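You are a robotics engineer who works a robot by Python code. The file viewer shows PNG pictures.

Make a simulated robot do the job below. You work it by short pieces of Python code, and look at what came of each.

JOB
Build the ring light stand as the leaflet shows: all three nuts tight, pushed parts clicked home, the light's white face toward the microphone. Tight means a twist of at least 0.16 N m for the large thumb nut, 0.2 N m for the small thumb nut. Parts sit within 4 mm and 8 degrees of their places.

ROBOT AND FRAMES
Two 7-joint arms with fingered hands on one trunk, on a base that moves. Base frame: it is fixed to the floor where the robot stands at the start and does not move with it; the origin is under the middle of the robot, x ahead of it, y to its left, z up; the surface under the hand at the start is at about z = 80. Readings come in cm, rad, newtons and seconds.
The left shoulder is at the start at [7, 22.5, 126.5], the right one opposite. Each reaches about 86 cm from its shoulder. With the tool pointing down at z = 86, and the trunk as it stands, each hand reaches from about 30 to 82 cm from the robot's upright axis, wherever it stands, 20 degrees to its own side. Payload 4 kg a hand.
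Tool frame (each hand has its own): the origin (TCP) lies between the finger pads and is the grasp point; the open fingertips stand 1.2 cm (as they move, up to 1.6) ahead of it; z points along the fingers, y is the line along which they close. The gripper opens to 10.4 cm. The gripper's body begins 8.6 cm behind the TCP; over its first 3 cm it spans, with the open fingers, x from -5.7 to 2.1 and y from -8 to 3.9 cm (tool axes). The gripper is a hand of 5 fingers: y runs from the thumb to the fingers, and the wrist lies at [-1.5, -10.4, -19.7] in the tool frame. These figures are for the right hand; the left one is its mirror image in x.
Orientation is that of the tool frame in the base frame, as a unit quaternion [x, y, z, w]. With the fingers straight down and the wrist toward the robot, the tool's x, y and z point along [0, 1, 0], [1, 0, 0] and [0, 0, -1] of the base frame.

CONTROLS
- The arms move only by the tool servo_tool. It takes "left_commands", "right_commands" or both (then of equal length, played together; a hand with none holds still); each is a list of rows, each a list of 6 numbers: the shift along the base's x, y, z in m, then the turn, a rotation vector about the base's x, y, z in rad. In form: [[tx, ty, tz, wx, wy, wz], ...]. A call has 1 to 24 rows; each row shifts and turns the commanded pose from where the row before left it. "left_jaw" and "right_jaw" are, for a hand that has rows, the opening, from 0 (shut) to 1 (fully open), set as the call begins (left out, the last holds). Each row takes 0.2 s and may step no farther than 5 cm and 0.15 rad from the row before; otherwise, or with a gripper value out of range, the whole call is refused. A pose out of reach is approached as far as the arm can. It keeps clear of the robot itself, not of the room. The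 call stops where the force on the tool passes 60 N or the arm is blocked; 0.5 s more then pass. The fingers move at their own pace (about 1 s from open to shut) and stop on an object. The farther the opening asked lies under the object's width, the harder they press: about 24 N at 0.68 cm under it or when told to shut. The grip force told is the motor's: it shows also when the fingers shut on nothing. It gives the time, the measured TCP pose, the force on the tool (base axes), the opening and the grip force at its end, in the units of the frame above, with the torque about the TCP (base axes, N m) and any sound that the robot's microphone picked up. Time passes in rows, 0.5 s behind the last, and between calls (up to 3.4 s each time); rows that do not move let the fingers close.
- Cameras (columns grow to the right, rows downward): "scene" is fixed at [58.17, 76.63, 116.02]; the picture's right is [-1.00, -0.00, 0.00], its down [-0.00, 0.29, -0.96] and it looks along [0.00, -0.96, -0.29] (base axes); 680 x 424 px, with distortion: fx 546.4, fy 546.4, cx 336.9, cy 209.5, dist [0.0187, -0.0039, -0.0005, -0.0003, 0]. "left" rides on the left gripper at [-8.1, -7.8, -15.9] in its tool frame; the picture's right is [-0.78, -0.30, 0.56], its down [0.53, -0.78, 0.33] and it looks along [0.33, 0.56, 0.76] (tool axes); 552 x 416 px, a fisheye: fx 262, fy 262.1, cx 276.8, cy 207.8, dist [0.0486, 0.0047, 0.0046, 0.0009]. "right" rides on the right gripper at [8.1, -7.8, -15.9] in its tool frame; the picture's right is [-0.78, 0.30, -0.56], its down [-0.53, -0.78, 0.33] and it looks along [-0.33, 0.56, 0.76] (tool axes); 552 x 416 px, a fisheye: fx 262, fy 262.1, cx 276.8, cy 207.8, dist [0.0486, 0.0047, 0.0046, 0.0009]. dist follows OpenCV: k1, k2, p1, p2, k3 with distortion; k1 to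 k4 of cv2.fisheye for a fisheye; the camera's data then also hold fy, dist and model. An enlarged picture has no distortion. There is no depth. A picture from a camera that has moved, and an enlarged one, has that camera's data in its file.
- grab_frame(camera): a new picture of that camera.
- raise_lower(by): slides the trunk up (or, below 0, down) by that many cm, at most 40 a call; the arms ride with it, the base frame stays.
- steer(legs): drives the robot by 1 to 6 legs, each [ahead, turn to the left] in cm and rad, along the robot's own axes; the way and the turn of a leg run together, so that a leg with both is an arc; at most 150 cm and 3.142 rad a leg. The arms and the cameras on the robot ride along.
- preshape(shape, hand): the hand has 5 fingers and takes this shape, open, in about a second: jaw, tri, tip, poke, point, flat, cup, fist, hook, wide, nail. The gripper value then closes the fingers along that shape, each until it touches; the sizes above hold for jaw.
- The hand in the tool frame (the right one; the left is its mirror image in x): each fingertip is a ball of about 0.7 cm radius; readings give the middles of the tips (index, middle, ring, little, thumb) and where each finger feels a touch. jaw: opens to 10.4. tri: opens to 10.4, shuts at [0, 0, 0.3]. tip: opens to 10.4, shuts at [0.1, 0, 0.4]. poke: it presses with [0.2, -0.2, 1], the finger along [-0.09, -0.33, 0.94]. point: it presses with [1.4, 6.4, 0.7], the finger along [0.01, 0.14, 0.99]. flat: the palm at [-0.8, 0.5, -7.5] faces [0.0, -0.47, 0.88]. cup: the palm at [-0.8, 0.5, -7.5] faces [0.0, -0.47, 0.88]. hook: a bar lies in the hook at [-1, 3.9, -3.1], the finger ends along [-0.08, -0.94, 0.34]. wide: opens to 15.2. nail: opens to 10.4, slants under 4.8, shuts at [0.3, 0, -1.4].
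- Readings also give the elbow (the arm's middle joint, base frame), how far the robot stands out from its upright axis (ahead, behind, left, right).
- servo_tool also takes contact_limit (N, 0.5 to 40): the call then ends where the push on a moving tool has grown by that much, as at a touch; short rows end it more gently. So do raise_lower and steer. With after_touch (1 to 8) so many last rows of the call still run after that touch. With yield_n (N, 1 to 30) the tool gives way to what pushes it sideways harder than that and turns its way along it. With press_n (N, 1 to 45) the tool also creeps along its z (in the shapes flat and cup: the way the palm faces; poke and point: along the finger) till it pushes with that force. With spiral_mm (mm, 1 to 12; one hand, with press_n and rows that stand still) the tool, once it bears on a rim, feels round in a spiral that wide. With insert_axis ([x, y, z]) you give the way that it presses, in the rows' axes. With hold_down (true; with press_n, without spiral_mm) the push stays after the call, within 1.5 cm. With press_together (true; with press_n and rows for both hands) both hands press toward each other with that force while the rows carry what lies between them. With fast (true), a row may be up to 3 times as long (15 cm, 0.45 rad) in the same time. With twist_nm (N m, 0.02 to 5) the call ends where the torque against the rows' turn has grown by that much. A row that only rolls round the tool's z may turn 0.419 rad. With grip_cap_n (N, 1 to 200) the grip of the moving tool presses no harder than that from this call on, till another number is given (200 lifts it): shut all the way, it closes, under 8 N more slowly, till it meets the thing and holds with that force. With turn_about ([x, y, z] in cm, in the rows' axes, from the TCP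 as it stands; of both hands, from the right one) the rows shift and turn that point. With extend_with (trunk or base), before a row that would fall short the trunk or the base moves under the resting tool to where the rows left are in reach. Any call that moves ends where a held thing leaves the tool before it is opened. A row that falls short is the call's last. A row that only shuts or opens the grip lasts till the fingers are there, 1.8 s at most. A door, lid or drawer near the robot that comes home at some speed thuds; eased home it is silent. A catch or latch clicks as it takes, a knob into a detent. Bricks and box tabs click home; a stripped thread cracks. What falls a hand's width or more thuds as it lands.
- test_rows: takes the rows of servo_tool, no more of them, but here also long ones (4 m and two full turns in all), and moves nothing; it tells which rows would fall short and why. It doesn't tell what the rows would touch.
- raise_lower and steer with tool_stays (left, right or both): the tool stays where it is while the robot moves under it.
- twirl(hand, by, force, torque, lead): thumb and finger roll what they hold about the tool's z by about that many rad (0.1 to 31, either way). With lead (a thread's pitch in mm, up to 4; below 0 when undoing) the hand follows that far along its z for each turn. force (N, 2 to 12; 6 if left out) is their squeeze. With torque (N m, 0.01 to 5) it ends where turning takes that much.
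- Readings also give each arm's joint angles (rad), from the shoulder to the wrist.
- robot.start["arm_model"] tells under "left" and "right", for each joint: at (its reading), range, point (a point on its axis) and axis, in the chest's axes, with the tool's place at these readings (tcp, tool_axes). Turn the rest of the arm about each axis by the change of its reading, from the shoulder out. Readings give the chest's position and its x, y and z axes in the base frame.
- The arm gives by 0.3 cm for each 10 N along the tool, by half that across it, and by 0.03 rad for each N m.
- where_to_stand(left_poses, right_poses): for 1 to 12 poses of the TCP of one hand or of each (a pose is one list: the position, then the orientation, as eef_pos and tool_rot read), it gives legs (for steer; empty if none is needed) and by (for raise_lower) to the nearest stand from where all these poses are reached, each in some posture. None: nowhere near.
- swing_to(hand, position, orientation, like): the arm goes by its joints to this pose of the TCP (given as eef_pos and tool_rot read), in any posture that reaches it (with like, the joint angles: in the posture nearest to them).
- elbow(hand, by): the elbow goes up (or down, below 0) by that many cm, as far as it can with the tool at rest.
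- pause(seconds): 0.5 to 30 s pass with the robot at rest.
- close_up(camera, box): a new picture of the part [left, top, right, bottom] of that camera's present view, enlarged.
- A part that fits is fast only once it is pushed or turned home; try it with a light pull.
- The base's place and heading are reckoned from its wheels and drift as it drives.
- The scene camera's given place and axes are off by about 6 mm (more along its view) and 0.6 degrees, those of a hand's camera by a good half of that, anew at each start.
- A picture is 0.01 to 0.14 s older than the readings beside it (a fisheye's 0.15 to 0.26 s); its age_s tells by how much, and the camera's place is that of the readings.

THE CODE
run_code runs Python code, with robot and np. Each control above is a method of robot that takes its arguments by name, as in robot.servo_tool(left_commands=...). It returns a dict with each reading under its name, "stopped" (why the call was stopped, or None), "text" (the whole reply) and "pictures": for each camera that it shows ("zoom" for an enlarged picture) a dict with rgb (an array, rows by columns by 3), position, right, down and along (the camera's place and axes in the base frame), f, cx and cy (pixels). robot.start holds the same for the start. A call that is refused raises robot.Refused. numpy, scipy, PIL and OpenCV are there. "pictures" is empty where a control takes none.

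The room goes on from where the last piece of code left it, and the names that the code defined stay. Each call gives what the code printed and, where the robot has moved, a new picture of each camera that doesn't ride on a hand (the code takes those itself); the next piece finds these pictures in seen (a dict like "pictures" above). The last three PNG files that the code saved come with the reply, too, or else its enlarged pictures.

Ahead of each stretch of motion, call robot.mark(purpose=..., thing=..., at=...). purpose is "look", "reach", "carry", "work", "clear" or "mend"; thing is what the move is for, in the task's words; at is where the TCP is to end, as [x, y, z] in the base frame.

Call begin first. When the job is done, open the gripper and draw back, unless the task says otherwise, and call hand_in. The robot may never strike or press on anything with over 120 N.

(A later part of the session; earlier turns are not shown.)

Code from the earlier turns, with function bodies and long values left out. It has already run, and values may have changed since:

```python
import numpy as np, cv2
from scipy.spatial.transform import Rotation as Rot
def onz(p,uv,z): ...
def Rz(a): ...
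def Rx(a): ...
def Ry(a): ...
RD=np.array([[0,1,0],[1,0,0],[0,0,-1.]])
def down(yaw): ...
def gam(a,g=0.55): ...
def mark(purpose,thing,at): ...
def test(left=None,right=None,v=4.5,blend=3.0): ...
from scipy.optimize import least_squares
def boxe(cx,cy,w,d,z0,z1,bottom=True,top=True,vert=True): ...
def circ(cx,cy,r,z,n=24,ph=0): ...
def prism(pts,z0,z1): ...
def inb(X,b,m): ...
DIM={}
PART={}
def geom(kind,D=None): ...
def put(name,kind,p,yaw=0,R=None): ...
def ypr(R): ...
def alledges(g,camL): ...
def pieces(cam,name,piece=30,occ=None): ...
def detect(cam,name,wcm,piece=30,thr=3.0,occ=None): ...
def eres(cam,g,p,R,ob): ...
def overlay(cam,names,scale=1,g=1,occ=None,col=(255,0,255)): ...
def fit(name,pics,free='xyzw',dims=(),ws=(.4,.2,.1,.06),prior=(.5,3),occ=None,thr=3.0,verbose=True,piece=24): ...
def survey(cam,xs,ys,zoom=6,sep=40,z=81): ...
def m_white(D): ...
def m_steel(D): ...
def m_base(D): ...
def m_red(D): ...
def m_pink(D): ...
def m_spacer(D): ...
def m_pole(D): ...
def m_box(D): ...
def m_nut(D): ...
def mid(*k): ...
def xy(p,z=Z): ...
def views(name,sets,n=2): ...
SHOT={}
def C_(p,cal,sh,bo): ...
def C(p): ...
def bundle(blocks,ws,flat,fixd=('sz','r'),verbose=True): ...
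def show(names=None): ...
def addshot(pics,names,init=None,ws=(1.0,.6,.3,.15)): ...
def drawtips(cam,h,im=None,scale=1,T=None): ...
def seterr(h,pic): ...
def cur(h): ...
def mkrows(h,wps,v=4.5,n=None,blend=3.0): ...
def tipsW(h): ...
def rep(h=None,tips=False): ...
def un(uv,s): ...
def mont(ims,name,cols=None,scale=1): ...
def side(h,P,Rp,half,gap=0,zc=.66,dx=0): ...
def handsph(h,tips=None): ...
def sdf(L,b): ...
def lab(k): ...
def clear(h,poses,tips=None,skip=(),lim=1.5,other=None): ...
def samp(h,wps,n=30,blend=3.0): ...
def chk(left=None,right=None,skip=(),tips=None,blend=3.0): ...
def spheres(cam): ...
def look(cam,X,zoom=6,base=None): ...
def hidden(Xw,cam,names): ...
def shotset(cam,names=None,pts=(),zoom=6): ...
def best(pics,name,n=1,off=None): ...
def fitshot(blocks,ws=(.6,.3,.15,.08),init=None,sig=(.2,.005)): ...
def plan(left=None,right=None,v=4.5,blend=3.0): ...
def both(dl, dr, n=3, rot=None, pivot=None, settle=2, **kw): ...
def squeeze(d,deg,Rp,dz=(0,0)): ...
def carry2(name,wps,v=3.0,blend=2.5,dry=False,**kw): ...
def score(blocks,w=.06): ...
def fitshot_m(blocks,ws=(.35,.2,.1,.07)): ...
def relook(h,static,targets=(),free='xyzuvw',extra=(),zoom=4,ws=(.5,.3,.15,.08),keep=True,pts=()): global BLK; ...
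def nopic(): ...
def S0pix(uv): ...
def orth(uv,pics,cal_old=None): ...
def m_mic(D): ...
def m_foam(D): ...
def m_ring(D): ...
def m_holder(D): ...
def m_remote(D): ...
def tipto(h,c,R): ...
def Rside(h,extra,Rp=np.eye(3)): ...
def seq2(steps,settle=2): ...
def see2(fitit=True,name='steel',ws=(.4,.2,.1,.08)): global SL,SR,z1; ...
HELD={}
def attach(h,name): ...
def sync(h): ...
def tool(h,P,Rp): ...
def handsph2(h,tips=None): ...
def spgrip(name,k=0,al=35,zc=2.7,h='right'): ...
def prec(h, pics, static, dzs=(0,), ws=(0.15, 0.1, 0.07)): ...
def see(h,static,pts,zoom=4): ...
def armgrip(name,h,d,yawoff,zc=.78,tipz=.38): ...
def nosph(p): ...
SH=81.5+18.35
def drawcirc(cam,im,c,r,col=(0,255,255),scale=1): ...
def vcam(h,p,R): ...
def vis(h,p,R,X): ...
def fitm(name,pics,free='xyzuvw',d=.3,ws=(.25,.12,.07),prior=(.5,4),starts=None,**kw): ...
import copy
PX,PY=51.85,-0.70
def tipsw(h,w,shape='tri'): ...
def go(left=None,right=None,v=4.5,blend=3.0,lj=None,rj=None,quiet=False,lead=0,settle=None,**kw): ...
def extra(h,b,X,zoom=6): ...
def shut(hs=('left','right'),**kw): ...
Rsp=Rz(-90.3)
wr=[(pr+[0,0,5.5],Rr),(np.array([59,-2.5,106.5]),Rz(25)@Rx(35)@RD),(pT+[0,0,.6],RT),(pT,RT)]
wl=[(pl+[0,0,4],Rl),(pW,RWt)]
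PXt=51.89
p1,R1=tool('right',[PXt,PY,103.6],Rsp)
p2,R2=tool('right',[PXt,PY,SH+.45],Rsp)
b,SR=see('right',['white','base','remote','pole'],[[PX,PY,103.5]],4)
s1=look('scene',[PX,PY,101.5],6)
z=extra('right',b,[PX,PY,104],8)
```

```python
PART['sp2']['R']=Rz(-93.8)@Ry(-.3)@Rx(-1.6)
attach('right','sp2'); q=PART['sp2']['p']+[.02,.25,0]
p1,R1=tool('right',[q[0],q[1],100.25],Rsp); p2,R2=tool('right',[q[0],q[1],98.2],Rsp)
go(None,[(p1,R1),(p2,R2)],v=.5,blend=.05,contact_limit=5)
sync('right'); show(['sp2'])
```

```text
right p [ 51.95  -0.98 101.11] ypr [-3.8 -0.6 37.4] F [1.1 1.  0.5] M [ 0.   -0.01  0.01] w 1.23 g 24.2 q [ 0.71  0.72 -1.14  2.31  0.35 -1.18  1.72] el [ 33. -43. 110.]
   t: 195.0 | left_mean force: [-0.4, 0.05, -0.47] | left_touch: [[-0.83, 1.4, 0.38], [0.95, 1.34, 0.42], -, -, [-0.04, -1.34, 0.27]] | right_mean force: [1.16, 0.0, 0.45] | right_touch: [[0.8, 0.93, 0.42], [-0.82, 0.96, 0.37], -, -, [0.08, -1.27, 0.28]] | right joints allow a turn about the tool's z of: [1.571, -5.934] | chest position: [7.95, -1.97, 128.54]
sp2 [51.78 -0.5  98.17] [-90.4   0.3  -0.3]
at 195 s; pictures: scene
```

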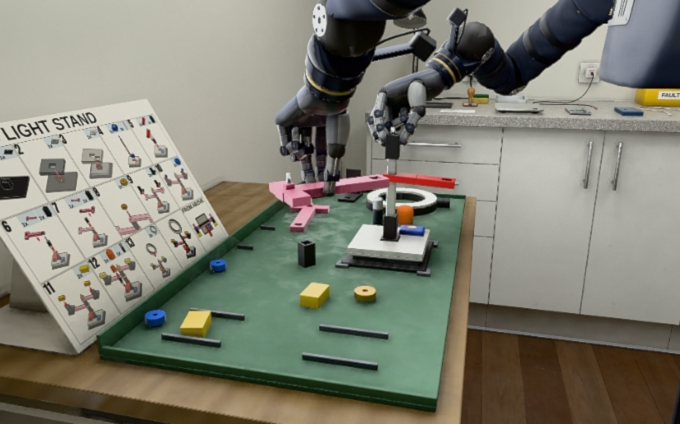

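```python
pr,Rr=cur('right'); dz=89.0-PART['sp2']['p'][2]
wr=[(pr+[.05,0,dz],Rr)]
PART['red']['p'][2]=88.2; PART['red']['R']=Rz(179.7)
chk(None,wr,skip=['sp2']); test(None,wr)
mark('work','spacer and red arm',wr[0][0])
go(None,wr,v=1.2,contact_limit=10)
sync('right'); show(['sp2'])
s1=look('scene',[PX-3,PY,91],5)
mont([overlay(C(s1),['sp2','red','sp3'],2,.7)],'b.png')
```

```text
clear right {'red': (-0.32, 'held', 29), 'sp3': (0.8, 'held', 29), 'pole': (-0.11, 'held', 29)}
5 rows: every row is in reach
right fingertips at the last pose, as now bent (base frame): [[51.8, -12.4, 92.4], [51.6, -13.8, 91.4], [48.1, -18.6, 95.9], [47.5, -19.7, 95.6], [48.7, -12.3, 91.9]]
right p [51.87 -0.77 92.23] ypr [-3.8 -0.8 37.5] F [-0.2 -1.3  8.2] M [ 0.   -0.02  0.03] w 1.24 g 24.3 q [ 0.55  0.71 -1.21  2.14  0.14 -0.96  1.73] el [ 30. -43. 107.]
   t: 199.7 | left_mean force: [-0.12, -0.22, -0.64] | left_touch: [[-0.75, 1.38, 0.4], [0.92, 1.24, 0.33], -, -, [0.06, -1.38, 0.31]] | right_mean force: [-0.38, -1.42, 7.96] | right_touch: [[0.91, 1.0, 0.52], [-0.86, 1.03, 0.4], -, -, [0.15, -1.29, 0.36]] | right joints allow a turn about the tool's z of: [1.92, -5.76] | chest position: [7.77, -1.76, 128.65]
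sp2 [51.71 -0.29 89.29] [-90.4   0.4  -0. ]
at 200 s; pictures: scene, b.png
```

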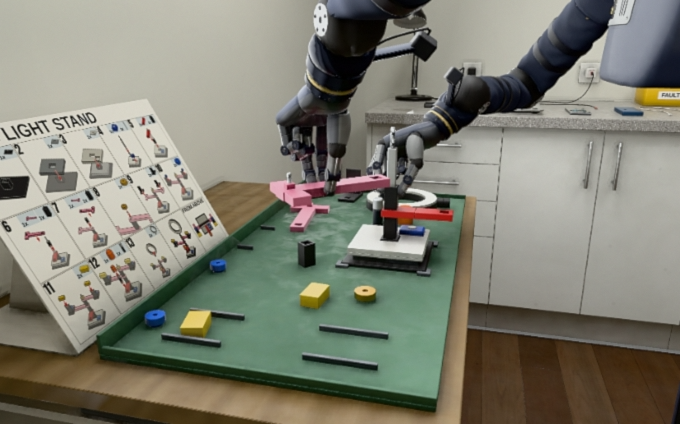

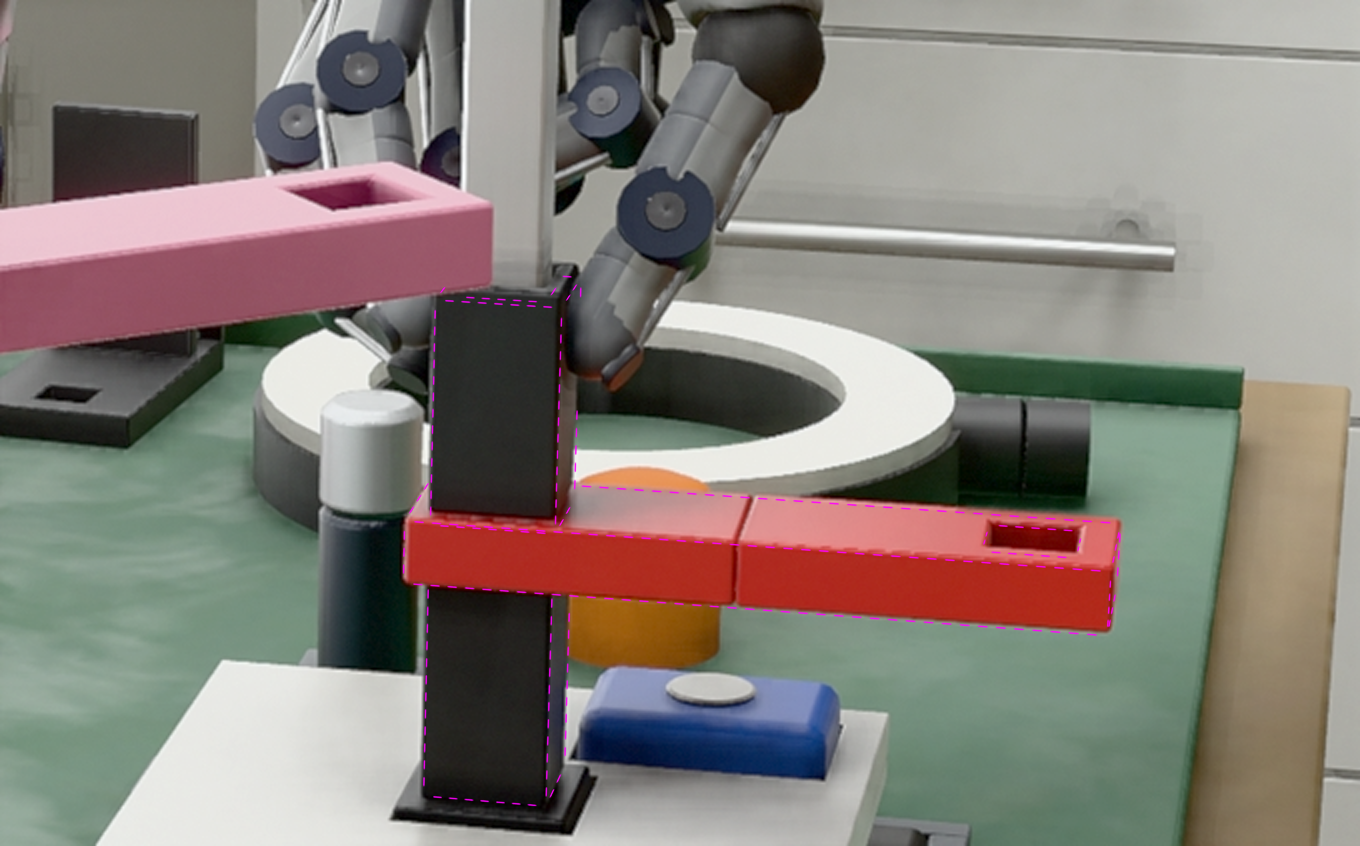

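```python
s2=look('scene',[PX-1,PY,89],6); s3=look('scene',[PX-6,PY,89],6)
PART['red']['p']=np.array([PX,PY,88.25]); fit('red',[s2,s3],'xzv',ws=(.2,.1,.06))
del HELD['right']; PART['sp2']['p']=np.array([PX,PY,89.4]); PART['sp2']['R']=Rsp; fit('sp2',[s2,s1],'xz',ws=(.2,.1,.06))
Rpl=Rz(89.7)
pT,RT=tool('left',[PXt,PY,104.1],Rpl); print(pT,ypr(RT@RD.T))
pl,Rl=cur('left'); pr,Rr=cur('right')
pWr=np.array([61.9,-6,97]); RWr=Rz(10)@Rx(35)@RD
wr=[(pr+[0,-3.5,1.0],Rr),(pr+[4,-6,3],None),(pWr,RWr)]
wl=[(pl+[-1,-2,3],None),(pT+[0.5,4,1.2],None),(pT,RT)]
wl=[(pl+[-1.5,-3,4.5],down(-35)),(pT+[0.3,3,.8],Rz(-5)@RT),(pT,RT)]
clear('right',samp('right',wr),tipsw('right',4.4),other=samp('left',wl)); clear('left',samp('left',wl),other=samp('right',wr)); test(wl,wr)
vis('left',pT,RT,[[PX,PY,103],[PX,PY,100],[PX,PY,105]]); vis('right',pWr,RWr,[[PX,PY,103],[PX,PY,100],[PX,PY,105]])
nopic()
```

```text
red [51.861 -0.7   88.197] ypr [179.7   -0.28   0.  ] {} n [54, 59] med [0.3, 0.33] sd [0.008 0.006 0.001]
sp2 [51.782 -0.7   89.382] ypr [-90.3   0.    0. ] {} n [24, 21] med [0.43, 0.32] sd [0.007 0.009]
[ 52.08    7.34  105.204] [-1.403 -0.167  0.162]
clear right {'sp2': (1.02, 'thumb8', 2), 'pole': (1.47, 'middle8', 0)}
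clear left {'pole': (0.74, 'held', 29)}
11 rows: every row is in reach
left fingertips at the last pose, as now bent (base frame): [[53.6, -5.8, 104.8], [54.0, -4.2, 104.8], [52.3, -2.1, 111.8], [52.5, -0.9, 112.3], [50.2, -4.1, 104.9]]
right fingertips at the last pose, as now bent (base frame): [[60.3, -19.4, 97.0], [60.3, -20.9, 96.2], [58.1, -26.1, 100.9], [57.8, -27.4, 100.7], [57.3, -20.0, 96.8]]
[ 52.1   7.3 105.2] [ 44.   -0.9 120. ] [[377.0, 205.0], [386.0, 218.0], [369.0, 194.0]] [False False False]
[61.9 -6.  97. ] [ 54.7  -9.9 114.8] [[85.0, 315.0], [114.0, 328.0], [59.0, 304.0]] [False False False]
at 200 s; pictures: scene
```

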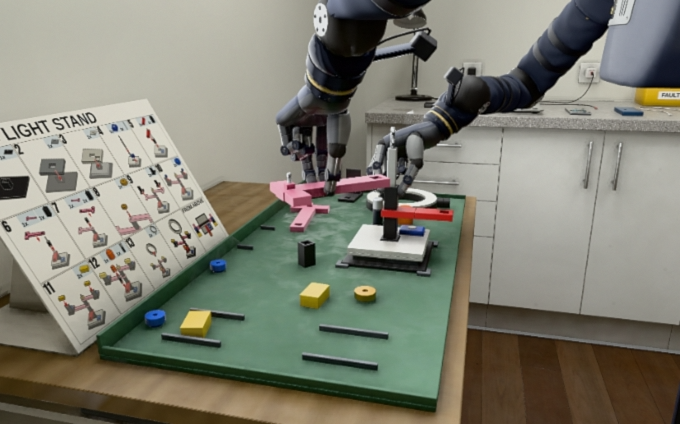

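```python
sync('left'); show(['pinkL'])
s1=look('scene',PART['pinkL']['p']+PART['pinkL']['R']@[2,0,.5],6); s2=look('scene',PART['pinkL']['p']+PART['pinkL']['R']@[11,0,.5],6)
keep=copy.deepcopy(PART['pinkL']); fitm('pinkL',[s1,s2],'xzuvw',d=.2); PART['pinkL']=keep
pT,RT=tool('left',[PXt,PY+.1,104.2],Rpl)
wl=[(pl+[-1.5,-3,4.5],down(-35)),(pT+[0.3,3,.8],Rz(-5)@RT),(pT,RT)]
mark('carry','left pink arm',pT+[0,0,-8])
go(wl,wr,rj=4.4/10.4,lead=2)
sync('left')
b,SR=see('right',['white','base','remote','pole','red','sp2'],[[PX,PY,103.5],[PX,PY+6,104.5]],4)
bl,SL=see('left',['white','base','remote','pole','red'],[[PX,PY,104.5],[PX,PY+5,104.5]],4)
s1=look('scene',[PX,PY,103],6)
mont([overlay(C(p),['pinkL','pole'],1,.7) for p in [s1]+SR[:2]+SL[:2]],'b.png',3)
```

```text
pinkL [51.31 16.84 97.9 ] [40.7  0.2 -0.3]
[88, 87, 87, 87, 85] pinkL [51.321 16.837 97.865] ypr [39.99  0.44 -0.51] {} n [63, 80] med [0.71, 0.4] sd [0.009 0.005 0.001 0.001 0.002]
left p [ 52.     7.27 105.07] ypr [-1.3 -0.1  0.3] F [ 0.2  0.  -0.4] M [ 0.   -0.01  0.  ] w 1.95 g 24.5 q [ 1.75  0.58 -1.9   2.31  0.88 -1.42  1.82] el [ 43.  39. 133.]
right p [62.02 -6.36 96.77] ypr [ 9.8  0.  35.1] F [-0.2  0.4 -1.6] M [-0.01 -0.02  0.  ] w 4.45 g 0.0 q [ 0.97  0.82 -1.31  1.84  0.92 -0.65  1.13] el [ 35. -45. 116.]
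   t: 204.7 | left_mean force: [-0.13, -0.25, -0.86] | left_touch: [[-0.84, 1.4, 0.43], [0.99, 1.24, 0.42], -, -, [0.03, -1.37, 0.35]] | right_mean force: [0.17, 0.03, -0.05] | left joints allow a turn about the tool's z of: [4.363, -1.396] | right joints allow a turn about the tool's z of: [2.443, -0.175] | chest position: [7.94, -1.79, 128.77]
[89, 88, 75] err right [ 0.05 -0.02 -0.16] [-1.7 -2.6  0.3]
[103, 103, 78, 73, 72, 50, 44] err left [ 0.04 -0.1   0.06] [-1.2 -1.  -0.6]
at 205 s; pictures: scene, b.png
```

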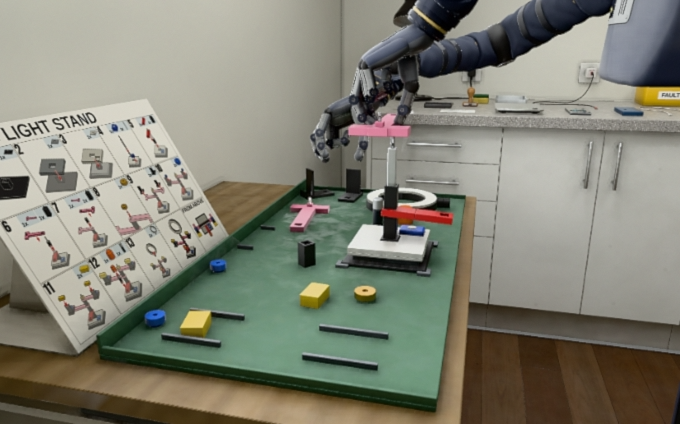

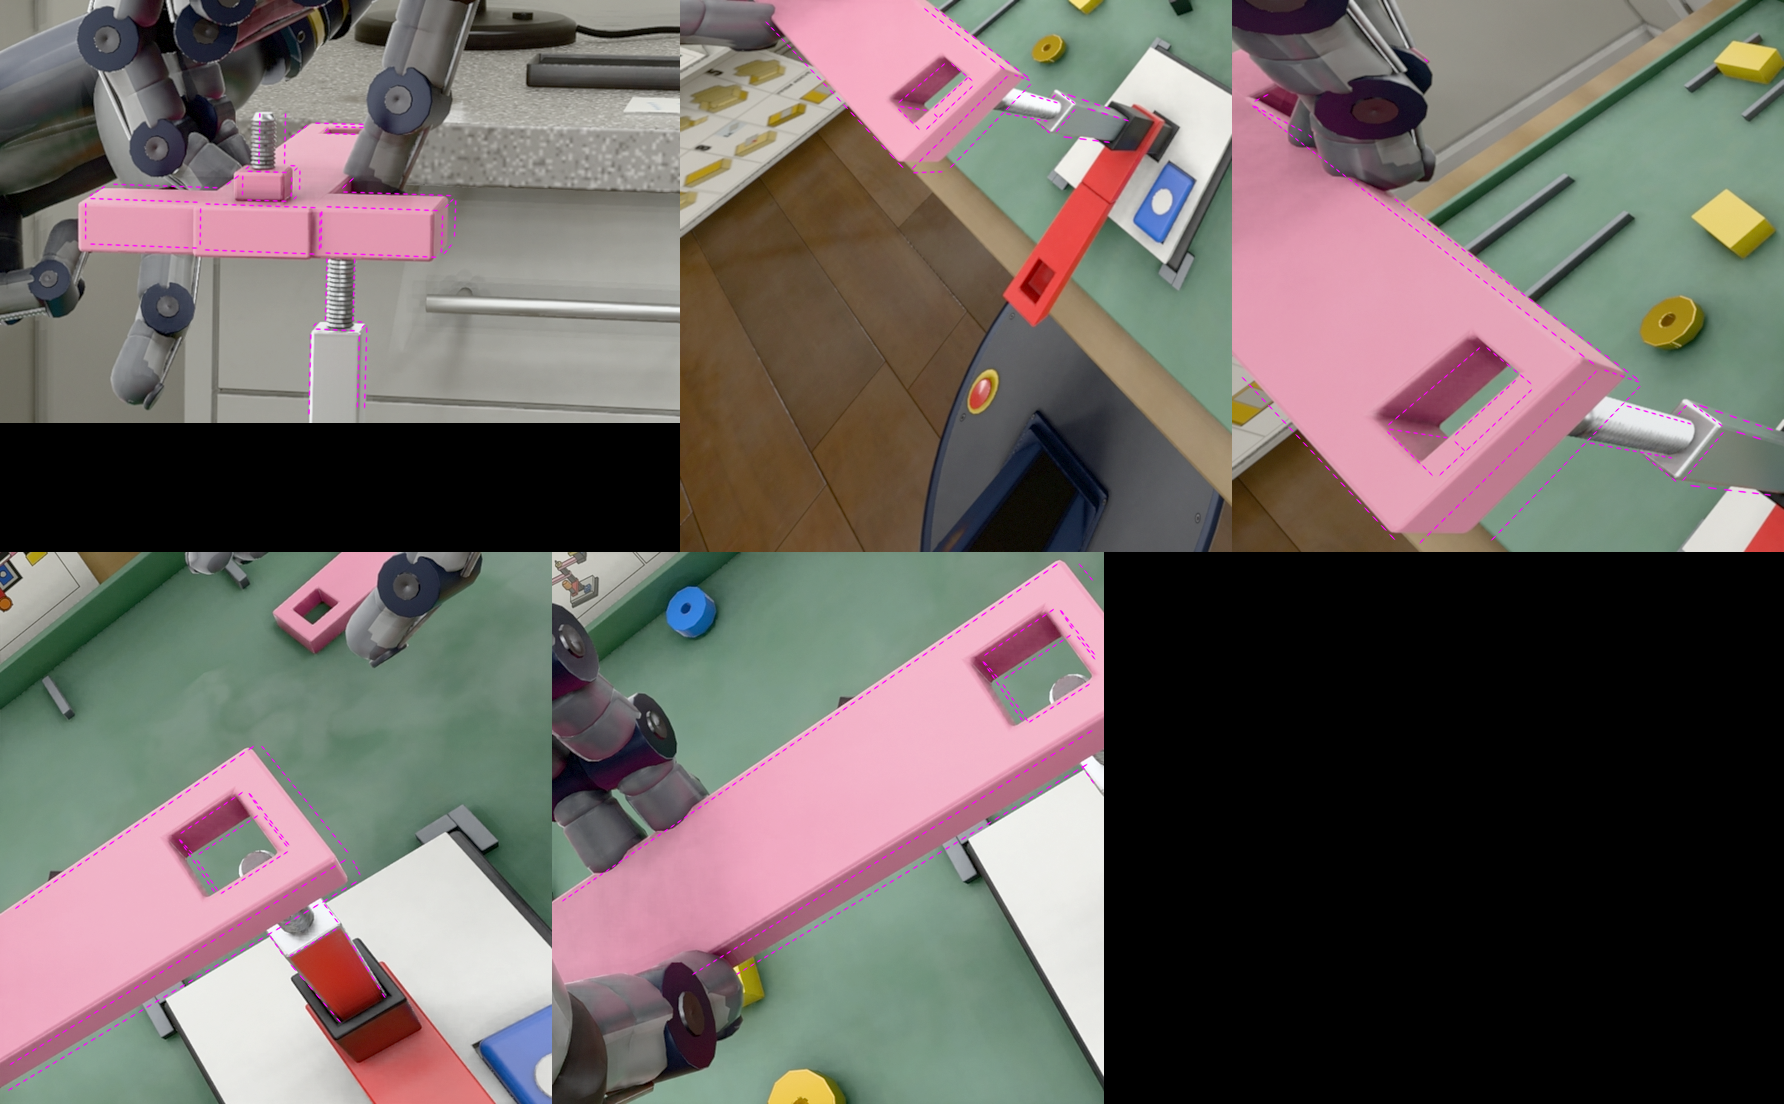

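```python
show(['pinkL'])
P5=[s1]+SR[:2]+SL[:2]
fitm('pinkL',P5,d=.15)
fit('pole',[s1,SR[0],SR[1],SL[0]],'xy',ws=(.15,.1,.06),prior=(.3,3))
mont([overlay(C(p),['pinkL','pole'],1,.7) for p in P5],'b.png',3)
```

```text
pinkL [ 51.59  -0.6  104.15] [89.8  0.  -0. ]
[171, 171, 169, 164, 156, 153, 128] pinkL [ 51.636  -0.415 104.206] ypr [89.18  0.56  0.77] {} n [73, 20, 29, 68, 85] med [1.05, 0.65, 0.53, 0.38, 0.32] sd [0.002 0.003 0.004 0.    0.001 0.001]
pole [51.892 -0.689 81.5  ] ypr [-0.3  0.   0. ] {} n [14, 8, 16, 8] med [1.32, 0.23, 0.53, 0.41] sd [0.006 0.01 ]
at 205 s; pictures: b.png
```

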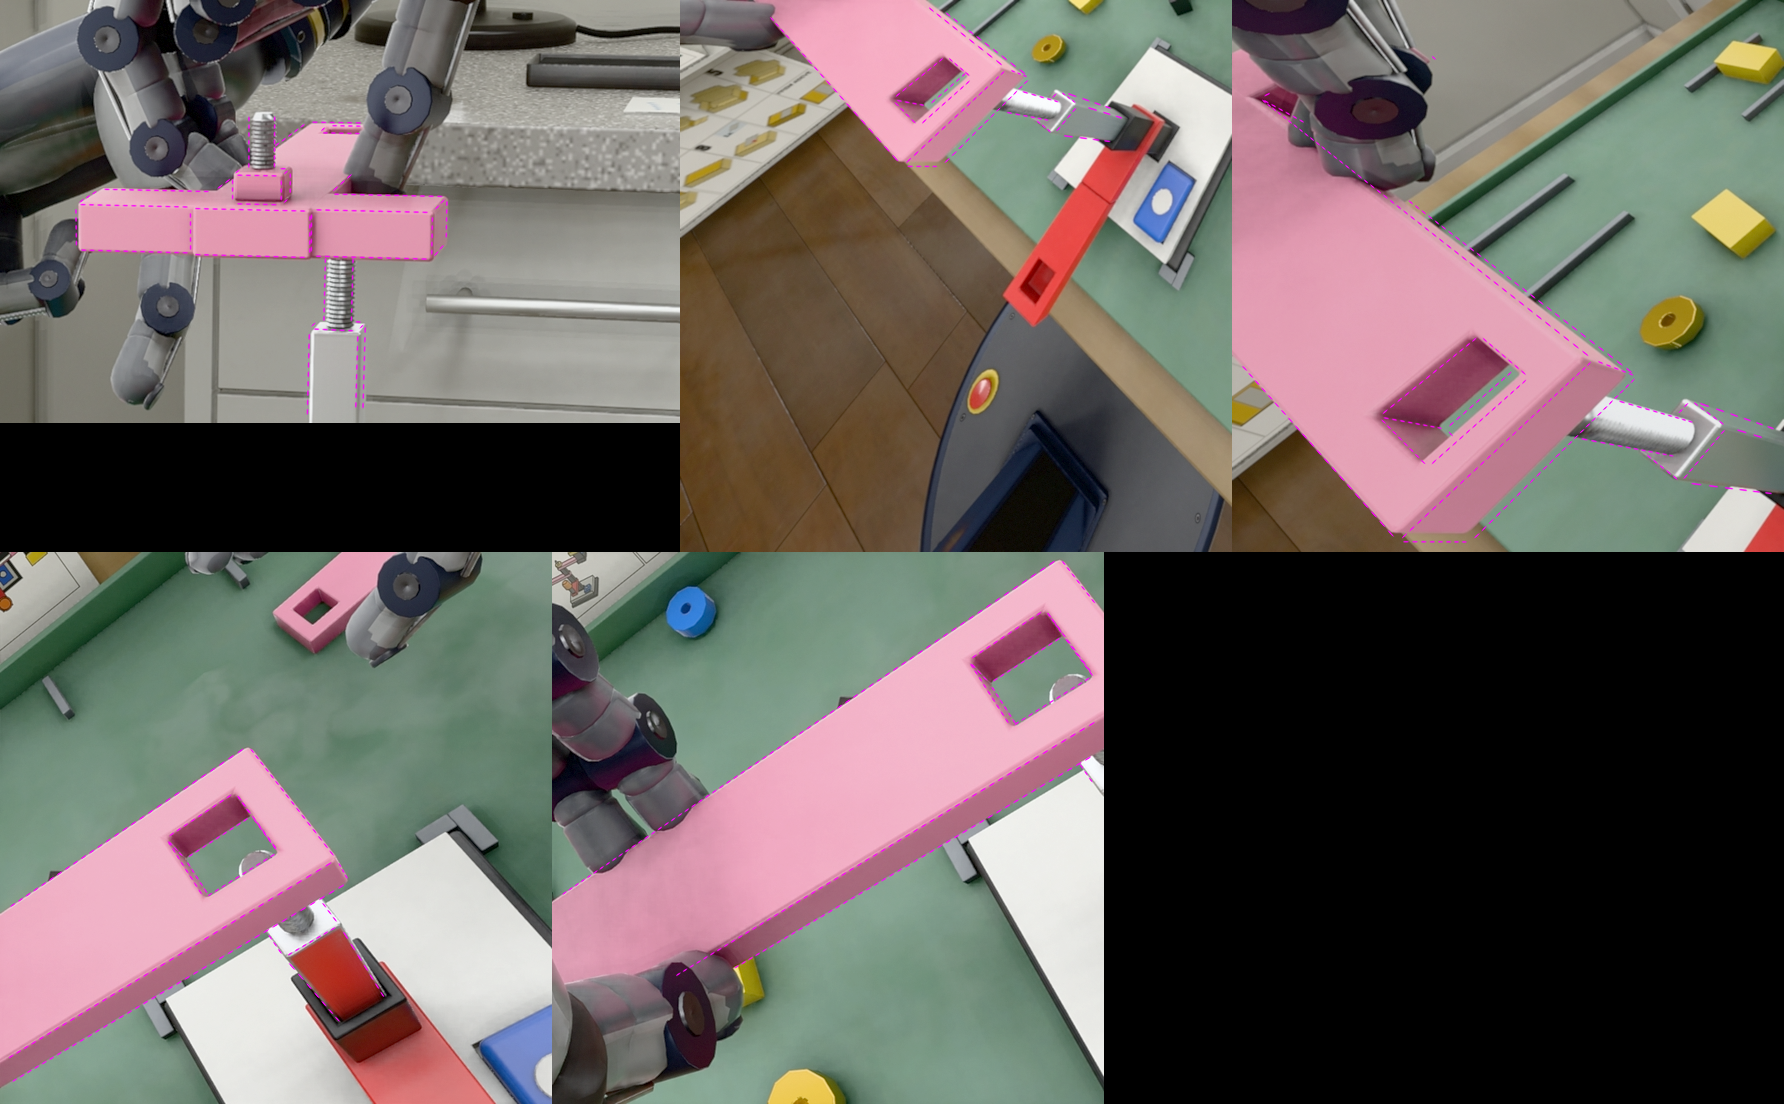

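```python
PX,PY=51.88,-0.69; PART['pole']['p'][:2]=[PX,PY]
attach('left','pinkL')
p1,R1=tool('left',[PX,PY,103.8],Rpl); p2,R2=tool('left',[PX,PY,SH+.45],Rpl)
go([(p1,R1),(p2,R2)],None,v=.9,blend=.3,contact_limit=4)
sync('left'); show(['pinkL'])
b,SR=see('right',['white','base','remote','pole','red','sp2'],[[PX,PY,101],[PX,PY+4,101]],4)
bl,SL=see('left',['white','base','remote','pole','red'],[[PX,PY,101],[PX,PY+5,101]],4)
s1=look('scene',[PX,PY,101],6)
P5=[s1]+SR[:2]+SL[:2]
fitm('pinkL',P5,d=.15)
def relfit(names,pics,free='xy'):
    for n in names:
        k=copy.deepcopy(PART[n]); fit(n,pics,free,ws=(.15,.1,.06),prior=(.3,3)); PART[n]=k
print('left cam'); relfit(['pinkL','pole'],SL[:2]); print('right cam'); relfit(['pinkL','pole'],SR[:2])
mont([overlay(C(p),['pinkL','pole'],1,.7) for p in P5],'b.png',3)
```

```text
left p [ 51.91   7.35 101.59] ypr [-0.7 -0.5  0.7] F [ 0.3 -0.9  0.1] M [-0.    0.05  0.  ] w 1.87 g 23.8 q [ 1.66  0.55 -1.95  2.27  0.76 -1.43  1.86] el [ 44.  38. 131.]
   t: 207.5 | left_mean force: [0.19, -0.21, -0.28] | left_touch: [[-0.95, 1.14, 0.26], [0.85, 1.21, 0.37], -, -, [-0.05, -1.63, 0.33]] | right_mean force: [-0.19, 0.3, 0.08] | left joints allow a turn about the tool's z of: [1.047, -1.396] | chest position: [7.94, -1.77, 128.77]
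pinkL [ 51.88  -0.49 100.46] [89.8 -0.1  0.4]
[93, 91, 87] err right [ 0.1  -0.03 -0.16] [-3.9 -0.5  2.1]
[105, 105, 105] err left [ 0.16 -0.01  0.14] [-2.2  3.8 -4.7]
[134, 134, 81, 79, 78, 77, 75] pinkL [ 51.622  -0.342 100.503] ypr [88.77  0.04  2.35] {} n [47, 35, 46, 50, 63] med [1.13, 0.57, 0.55, 0.64, 0.77] sd [0.005 0.005 0.008 0.001 0.002 0.001]
left cam
pinkL [ 51.623  -0.344 100.503] ypr [88.77  0.04  2.35] {} n [50, 63] med [0.62, 0.75] sd [0.003 0.007]
pole [51.726 -0.701 81.5  ] ypr [-0.3  0.   0. ] {} n [12, 7] med [0.43, 0.4] sd [0.073 0.005]
right cam
pinkL [ 51.618  -0.342 100.503] ypr [88.77  0.04  2.35] {} n [34, 47] med [0.53, 0.59] sd [0.005 0.005]
pole [51.88  -0.687 81.5  ] ypr [-0.3  0.   0. ] {} n [9, 6] med [0.41, 0.37] sd [0.012 0.011]
at 208 s; pictures: scene, b.png
```

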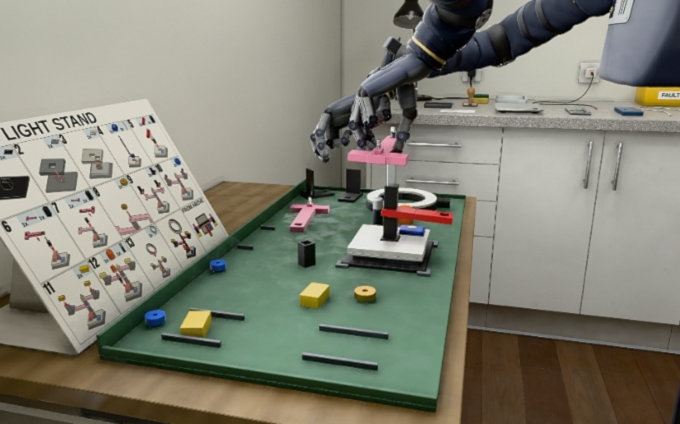

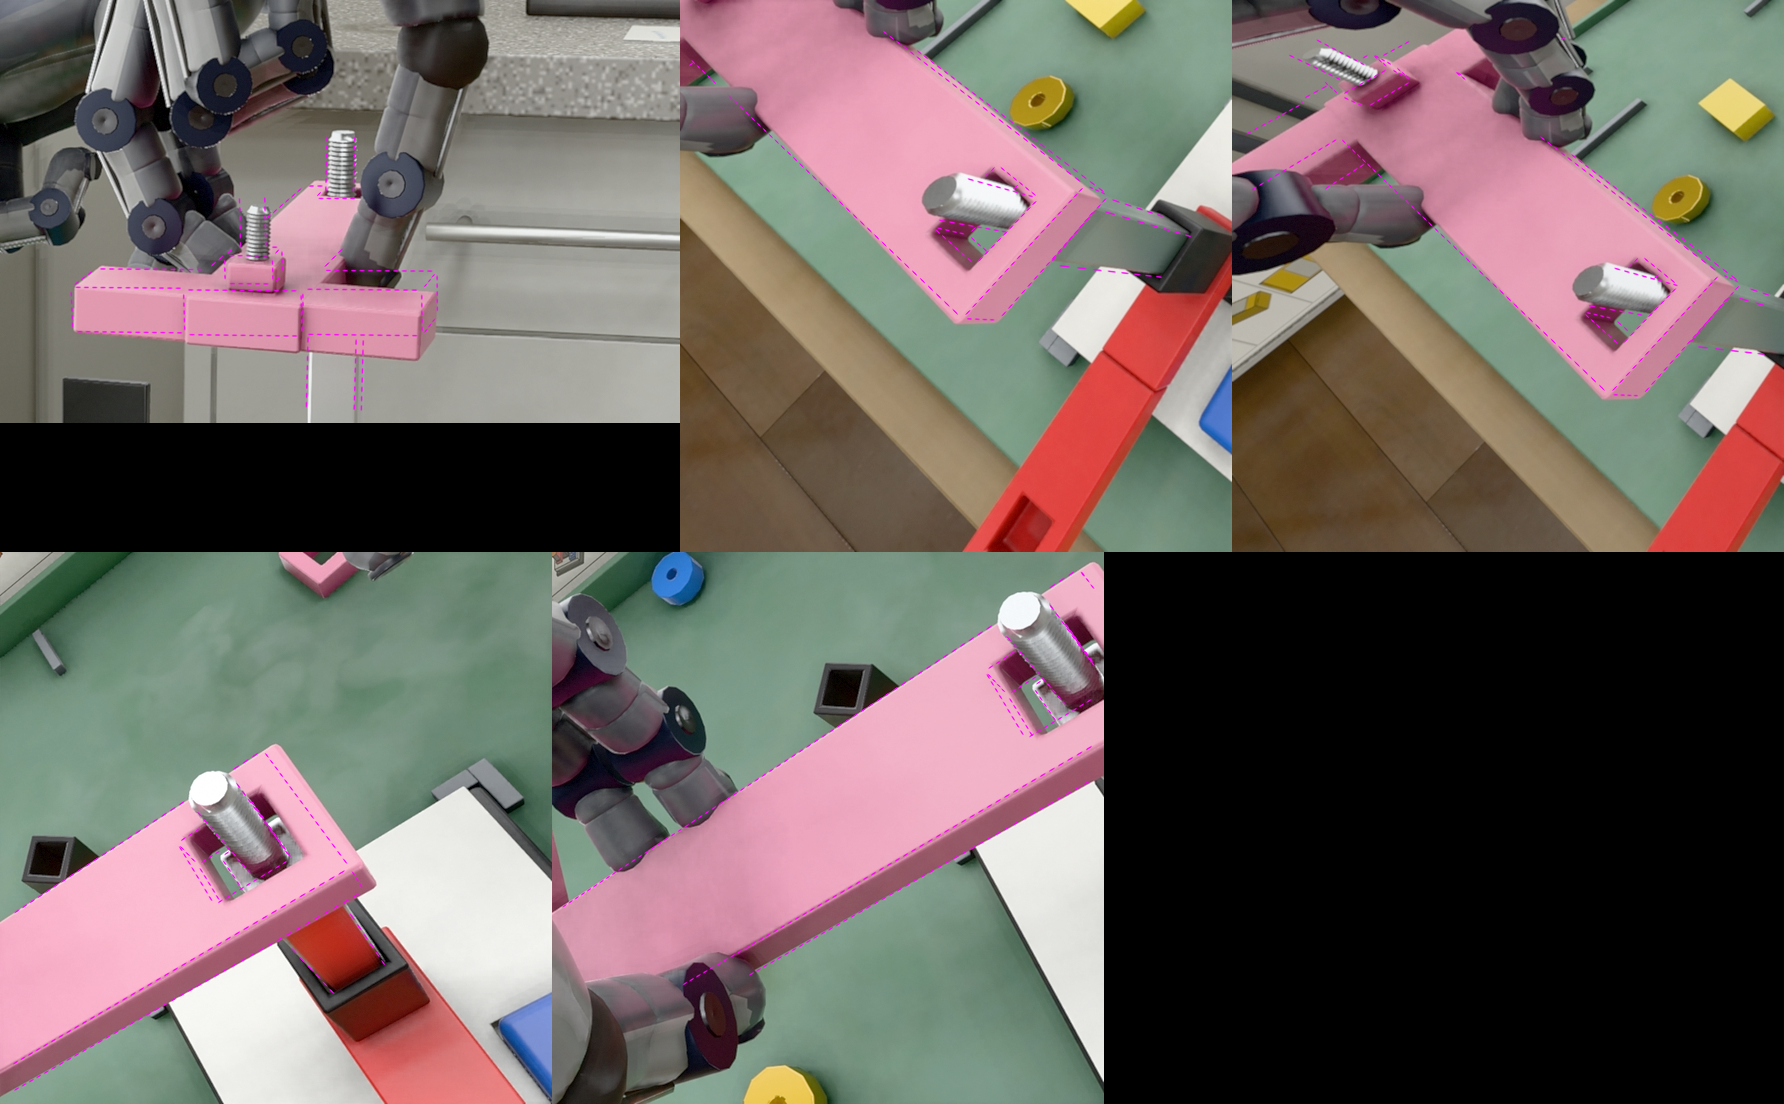

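```python
def fitr(name,pics,starts,free='xyzuvw',ws=(.3,.15,.08),prior=(.5,4),**kw):
    pt=PART[name]; res=[]
    for p in pics: p['occ']=list(PART)
    for p0,R0 in starts:
        pt['p'],pt['R']=np.array(p0,float),R0.copy(); fit(name,pics,free,ws=ws,prior=prior,verbose=False,**kw)
        res.append((score([(p,name) for p in pics]),pt['p'].copy(),pt['R'].copy()))
    res.sort(key=lambda r:-r[0]); pt['p'],pt['R']=res[0][1:]; print([round(r[0]) for r in res],end=' '); fit(name,pics,free,ws=ws[-1:],prior=prior,**kw)
fitr('pinkL',P5,[([x,y,100.45],Rz(89)@Ry(pi_)@Rx(r)) for x in (51.7,) for y in (-.5,-.7) for r in (-2,-.5) for pi_ in (0,1)])
print('left cam'); relfit(['pinkL','pole'],SL[:2]); print('right cam'); relfit(['pinkL','pole'],SR[:2])
mont([overlay(C(p),['pinkL','pole'],1,.7) for p in P5],'b.png',3)
```

```text
[166, 166, 166, 166, 154, 152, 146, 133] pinkL [ 51.601  -0.427 100.575] ypr [87.87  1.55 -1.27] {} n [60, 40, 60, 50, 63] med [0.88, 0.32, 0.39, 0.67, 0.62] sd [0.003 0.006 0.006 0.001 0.002 0.001]
left cam
pinkL [ 51.602  -0.548 100.575] ypr [87.87  1.55 -1.27] {} n [65, 67] med [0.53, 0.58] sd [0.002 0.005]
pole [51.735 -0.702 81.5  ] ypr [-0.3  0.   0. ] {} n [13, 7] med [0.46, 0.34] sd [0.069 0.005]
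right cam
pinkL [ 51.599  -0.426 100.575] ypr [87.87  1.55 -1.27] {} n [41, 62] med [0.36, 0.41] sd [0.002 0.005]
pole [51.88  -0.687 81.5  ] ypr [-0.3  0.   0. ] {} n [9, 6] med [0.41, 0.37] sd [0.012 0.011]
at 208 s; pictures: b.png
```

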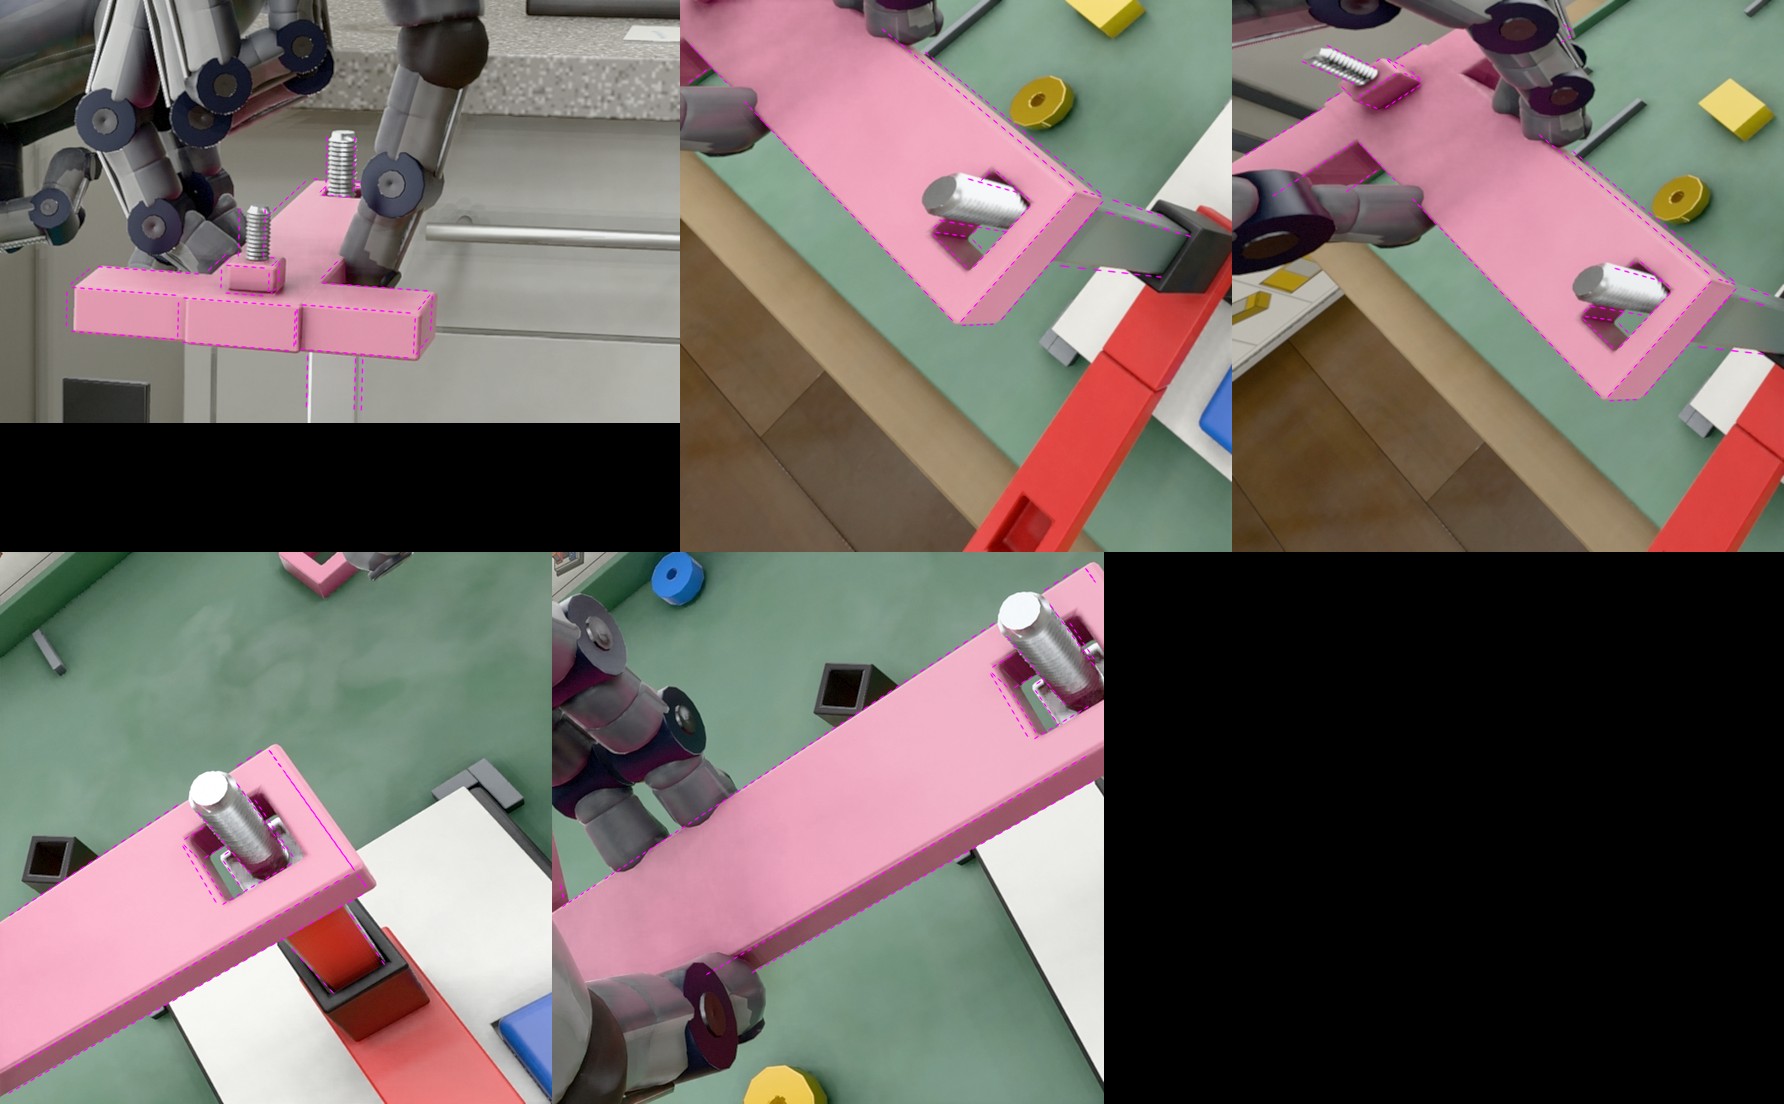

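```python
src='''
def joint(free,blocks,ws=(.2,.12,.07),prior=(.4,4),sig=(.25,.006),verbose=True,dims=()):
    shots=sorted({p['shot'] for p,n in blocks if p['cam']!='scene'}); names=list(free)
    P0={n:(PART[n]['p'].copy(),PART[n]['R'].copy()) for n in names}; ix={n:['xyzuvw'.index(c) for c in free[n]] for n in names}
    off={}; k=0
    for s in shots: off[s]=slice(k,k+6); k+=6
    for n in names: off[n]=slice(k,k+len(ix[n])); k+=len(ix[n])
    d0=[DIM[a][b] for a,b in dims]; kd=k; k+=len(dims)
    x=np.zeros(k); sg=np.ones(k)*.15
    for s in shots: x[off[s]]=SHOT.get(s,np.zeros(6)); sg[off[s]]=[sig[0]]*3+[sig[1]]*3
    for n in names: sg[off[n]]=np.array([prior[0]]*3+[np.radians(prior[1])]*3)[ix[n]]
    def store(x):
        for s in shots: SHOT[s]=x[off[s]].copy()
        for n in names:
            v=np.zeros(6); v[ix[n]]=x[off[n]]; PART[n]['p']=P0[n][0]+v[:3]; PART[n]['R']=Rot.from_rotvec(v[3:]).as_matrix()@P0[n][1]
        for j,(a,b) in enumerate(dims): DIM[a][b]=d0[j]+x[kd+j]
    for w in ws:
        store(x); ob=[detect(C(p),n,w,26,3.0,list(PART)) for p,n in blocks]
        def f(x):
            store(x); r=[]; G={}; CC={}
            for (p,n),o in zip(blocks,ob):
                if not len(o): continue
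                kd_=PART[n]['kind']
                if kd_ not in G: G[kd_]=geom(kd_)
                if id(p) not in CC: CC[id(p)]=C(p)
                c=CC[id(p)]; r.append(eres(c,G[kd_],PART[n]['p'],PART[n]['R'],o)/max(.8,w*c['f']/np.linalg.norm(PART[n]['p']-c['position'])/4))
            r=np.concatenate(r); return np.r_[np.sign(r)*np.sqrt(np.log1p(r*r))*.6,x/sg]
        so=least_squares(f,x,x_scale=sg,max_nfev=12); x=so.x
    store(x); sc=score(blocks)
    if verbose:
        for n in names: print(n,PART[n]['p'].round(3),ypr(PART[n]['R']).round(2))
        print('score',round(sc),{s:(SHOT[s][:3].round(2).tolist(),(SHOT[s][3:]*1000).round(1).tolist()) for s in shots},{b:round(float(DIM[a][b]),3) for a,b in dims})
    return sc
def stat(pics,names): return [(p,n) for n in names for p in best(pics,n,1)]
'''
exec(src); open('/workdir/lib12.py','a').write(src)
import time; t0=time.time()
PART['pinkL']['p']=np.array([51.62,-.55,100.5]); PART['pinkL']['R']=Rz(88.4)@Ry(1.3)@Rx(-1.2)
BL=[(p,n) for p in P5 for n in ['pinkL','pole']]+stat(SR,['white','remote','red','sp2'])+stat(SL,['white','remote','red'])
joint({'pinkL':'xyzuvw'},BL,ws=(.25,.15,.08)); print(time.time()-t0)
mont([overlay(C(p),['pinkL','pole'],1,.7) for p in P5],'b.png',3)
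```

```text
pinkL [ 51.517  -0.574 100.428] [87.71  1.07 -1.07]
score 414 {'left74': ([-0.0, 0.02, -0.03], [1.5, -4.0, -5.0]), 'right73': ([0.09, -0.34, -0.22], [4.1, -0.8, 1.1])} {}
6.041756629943848
at 208 s; pictures: b.png
```

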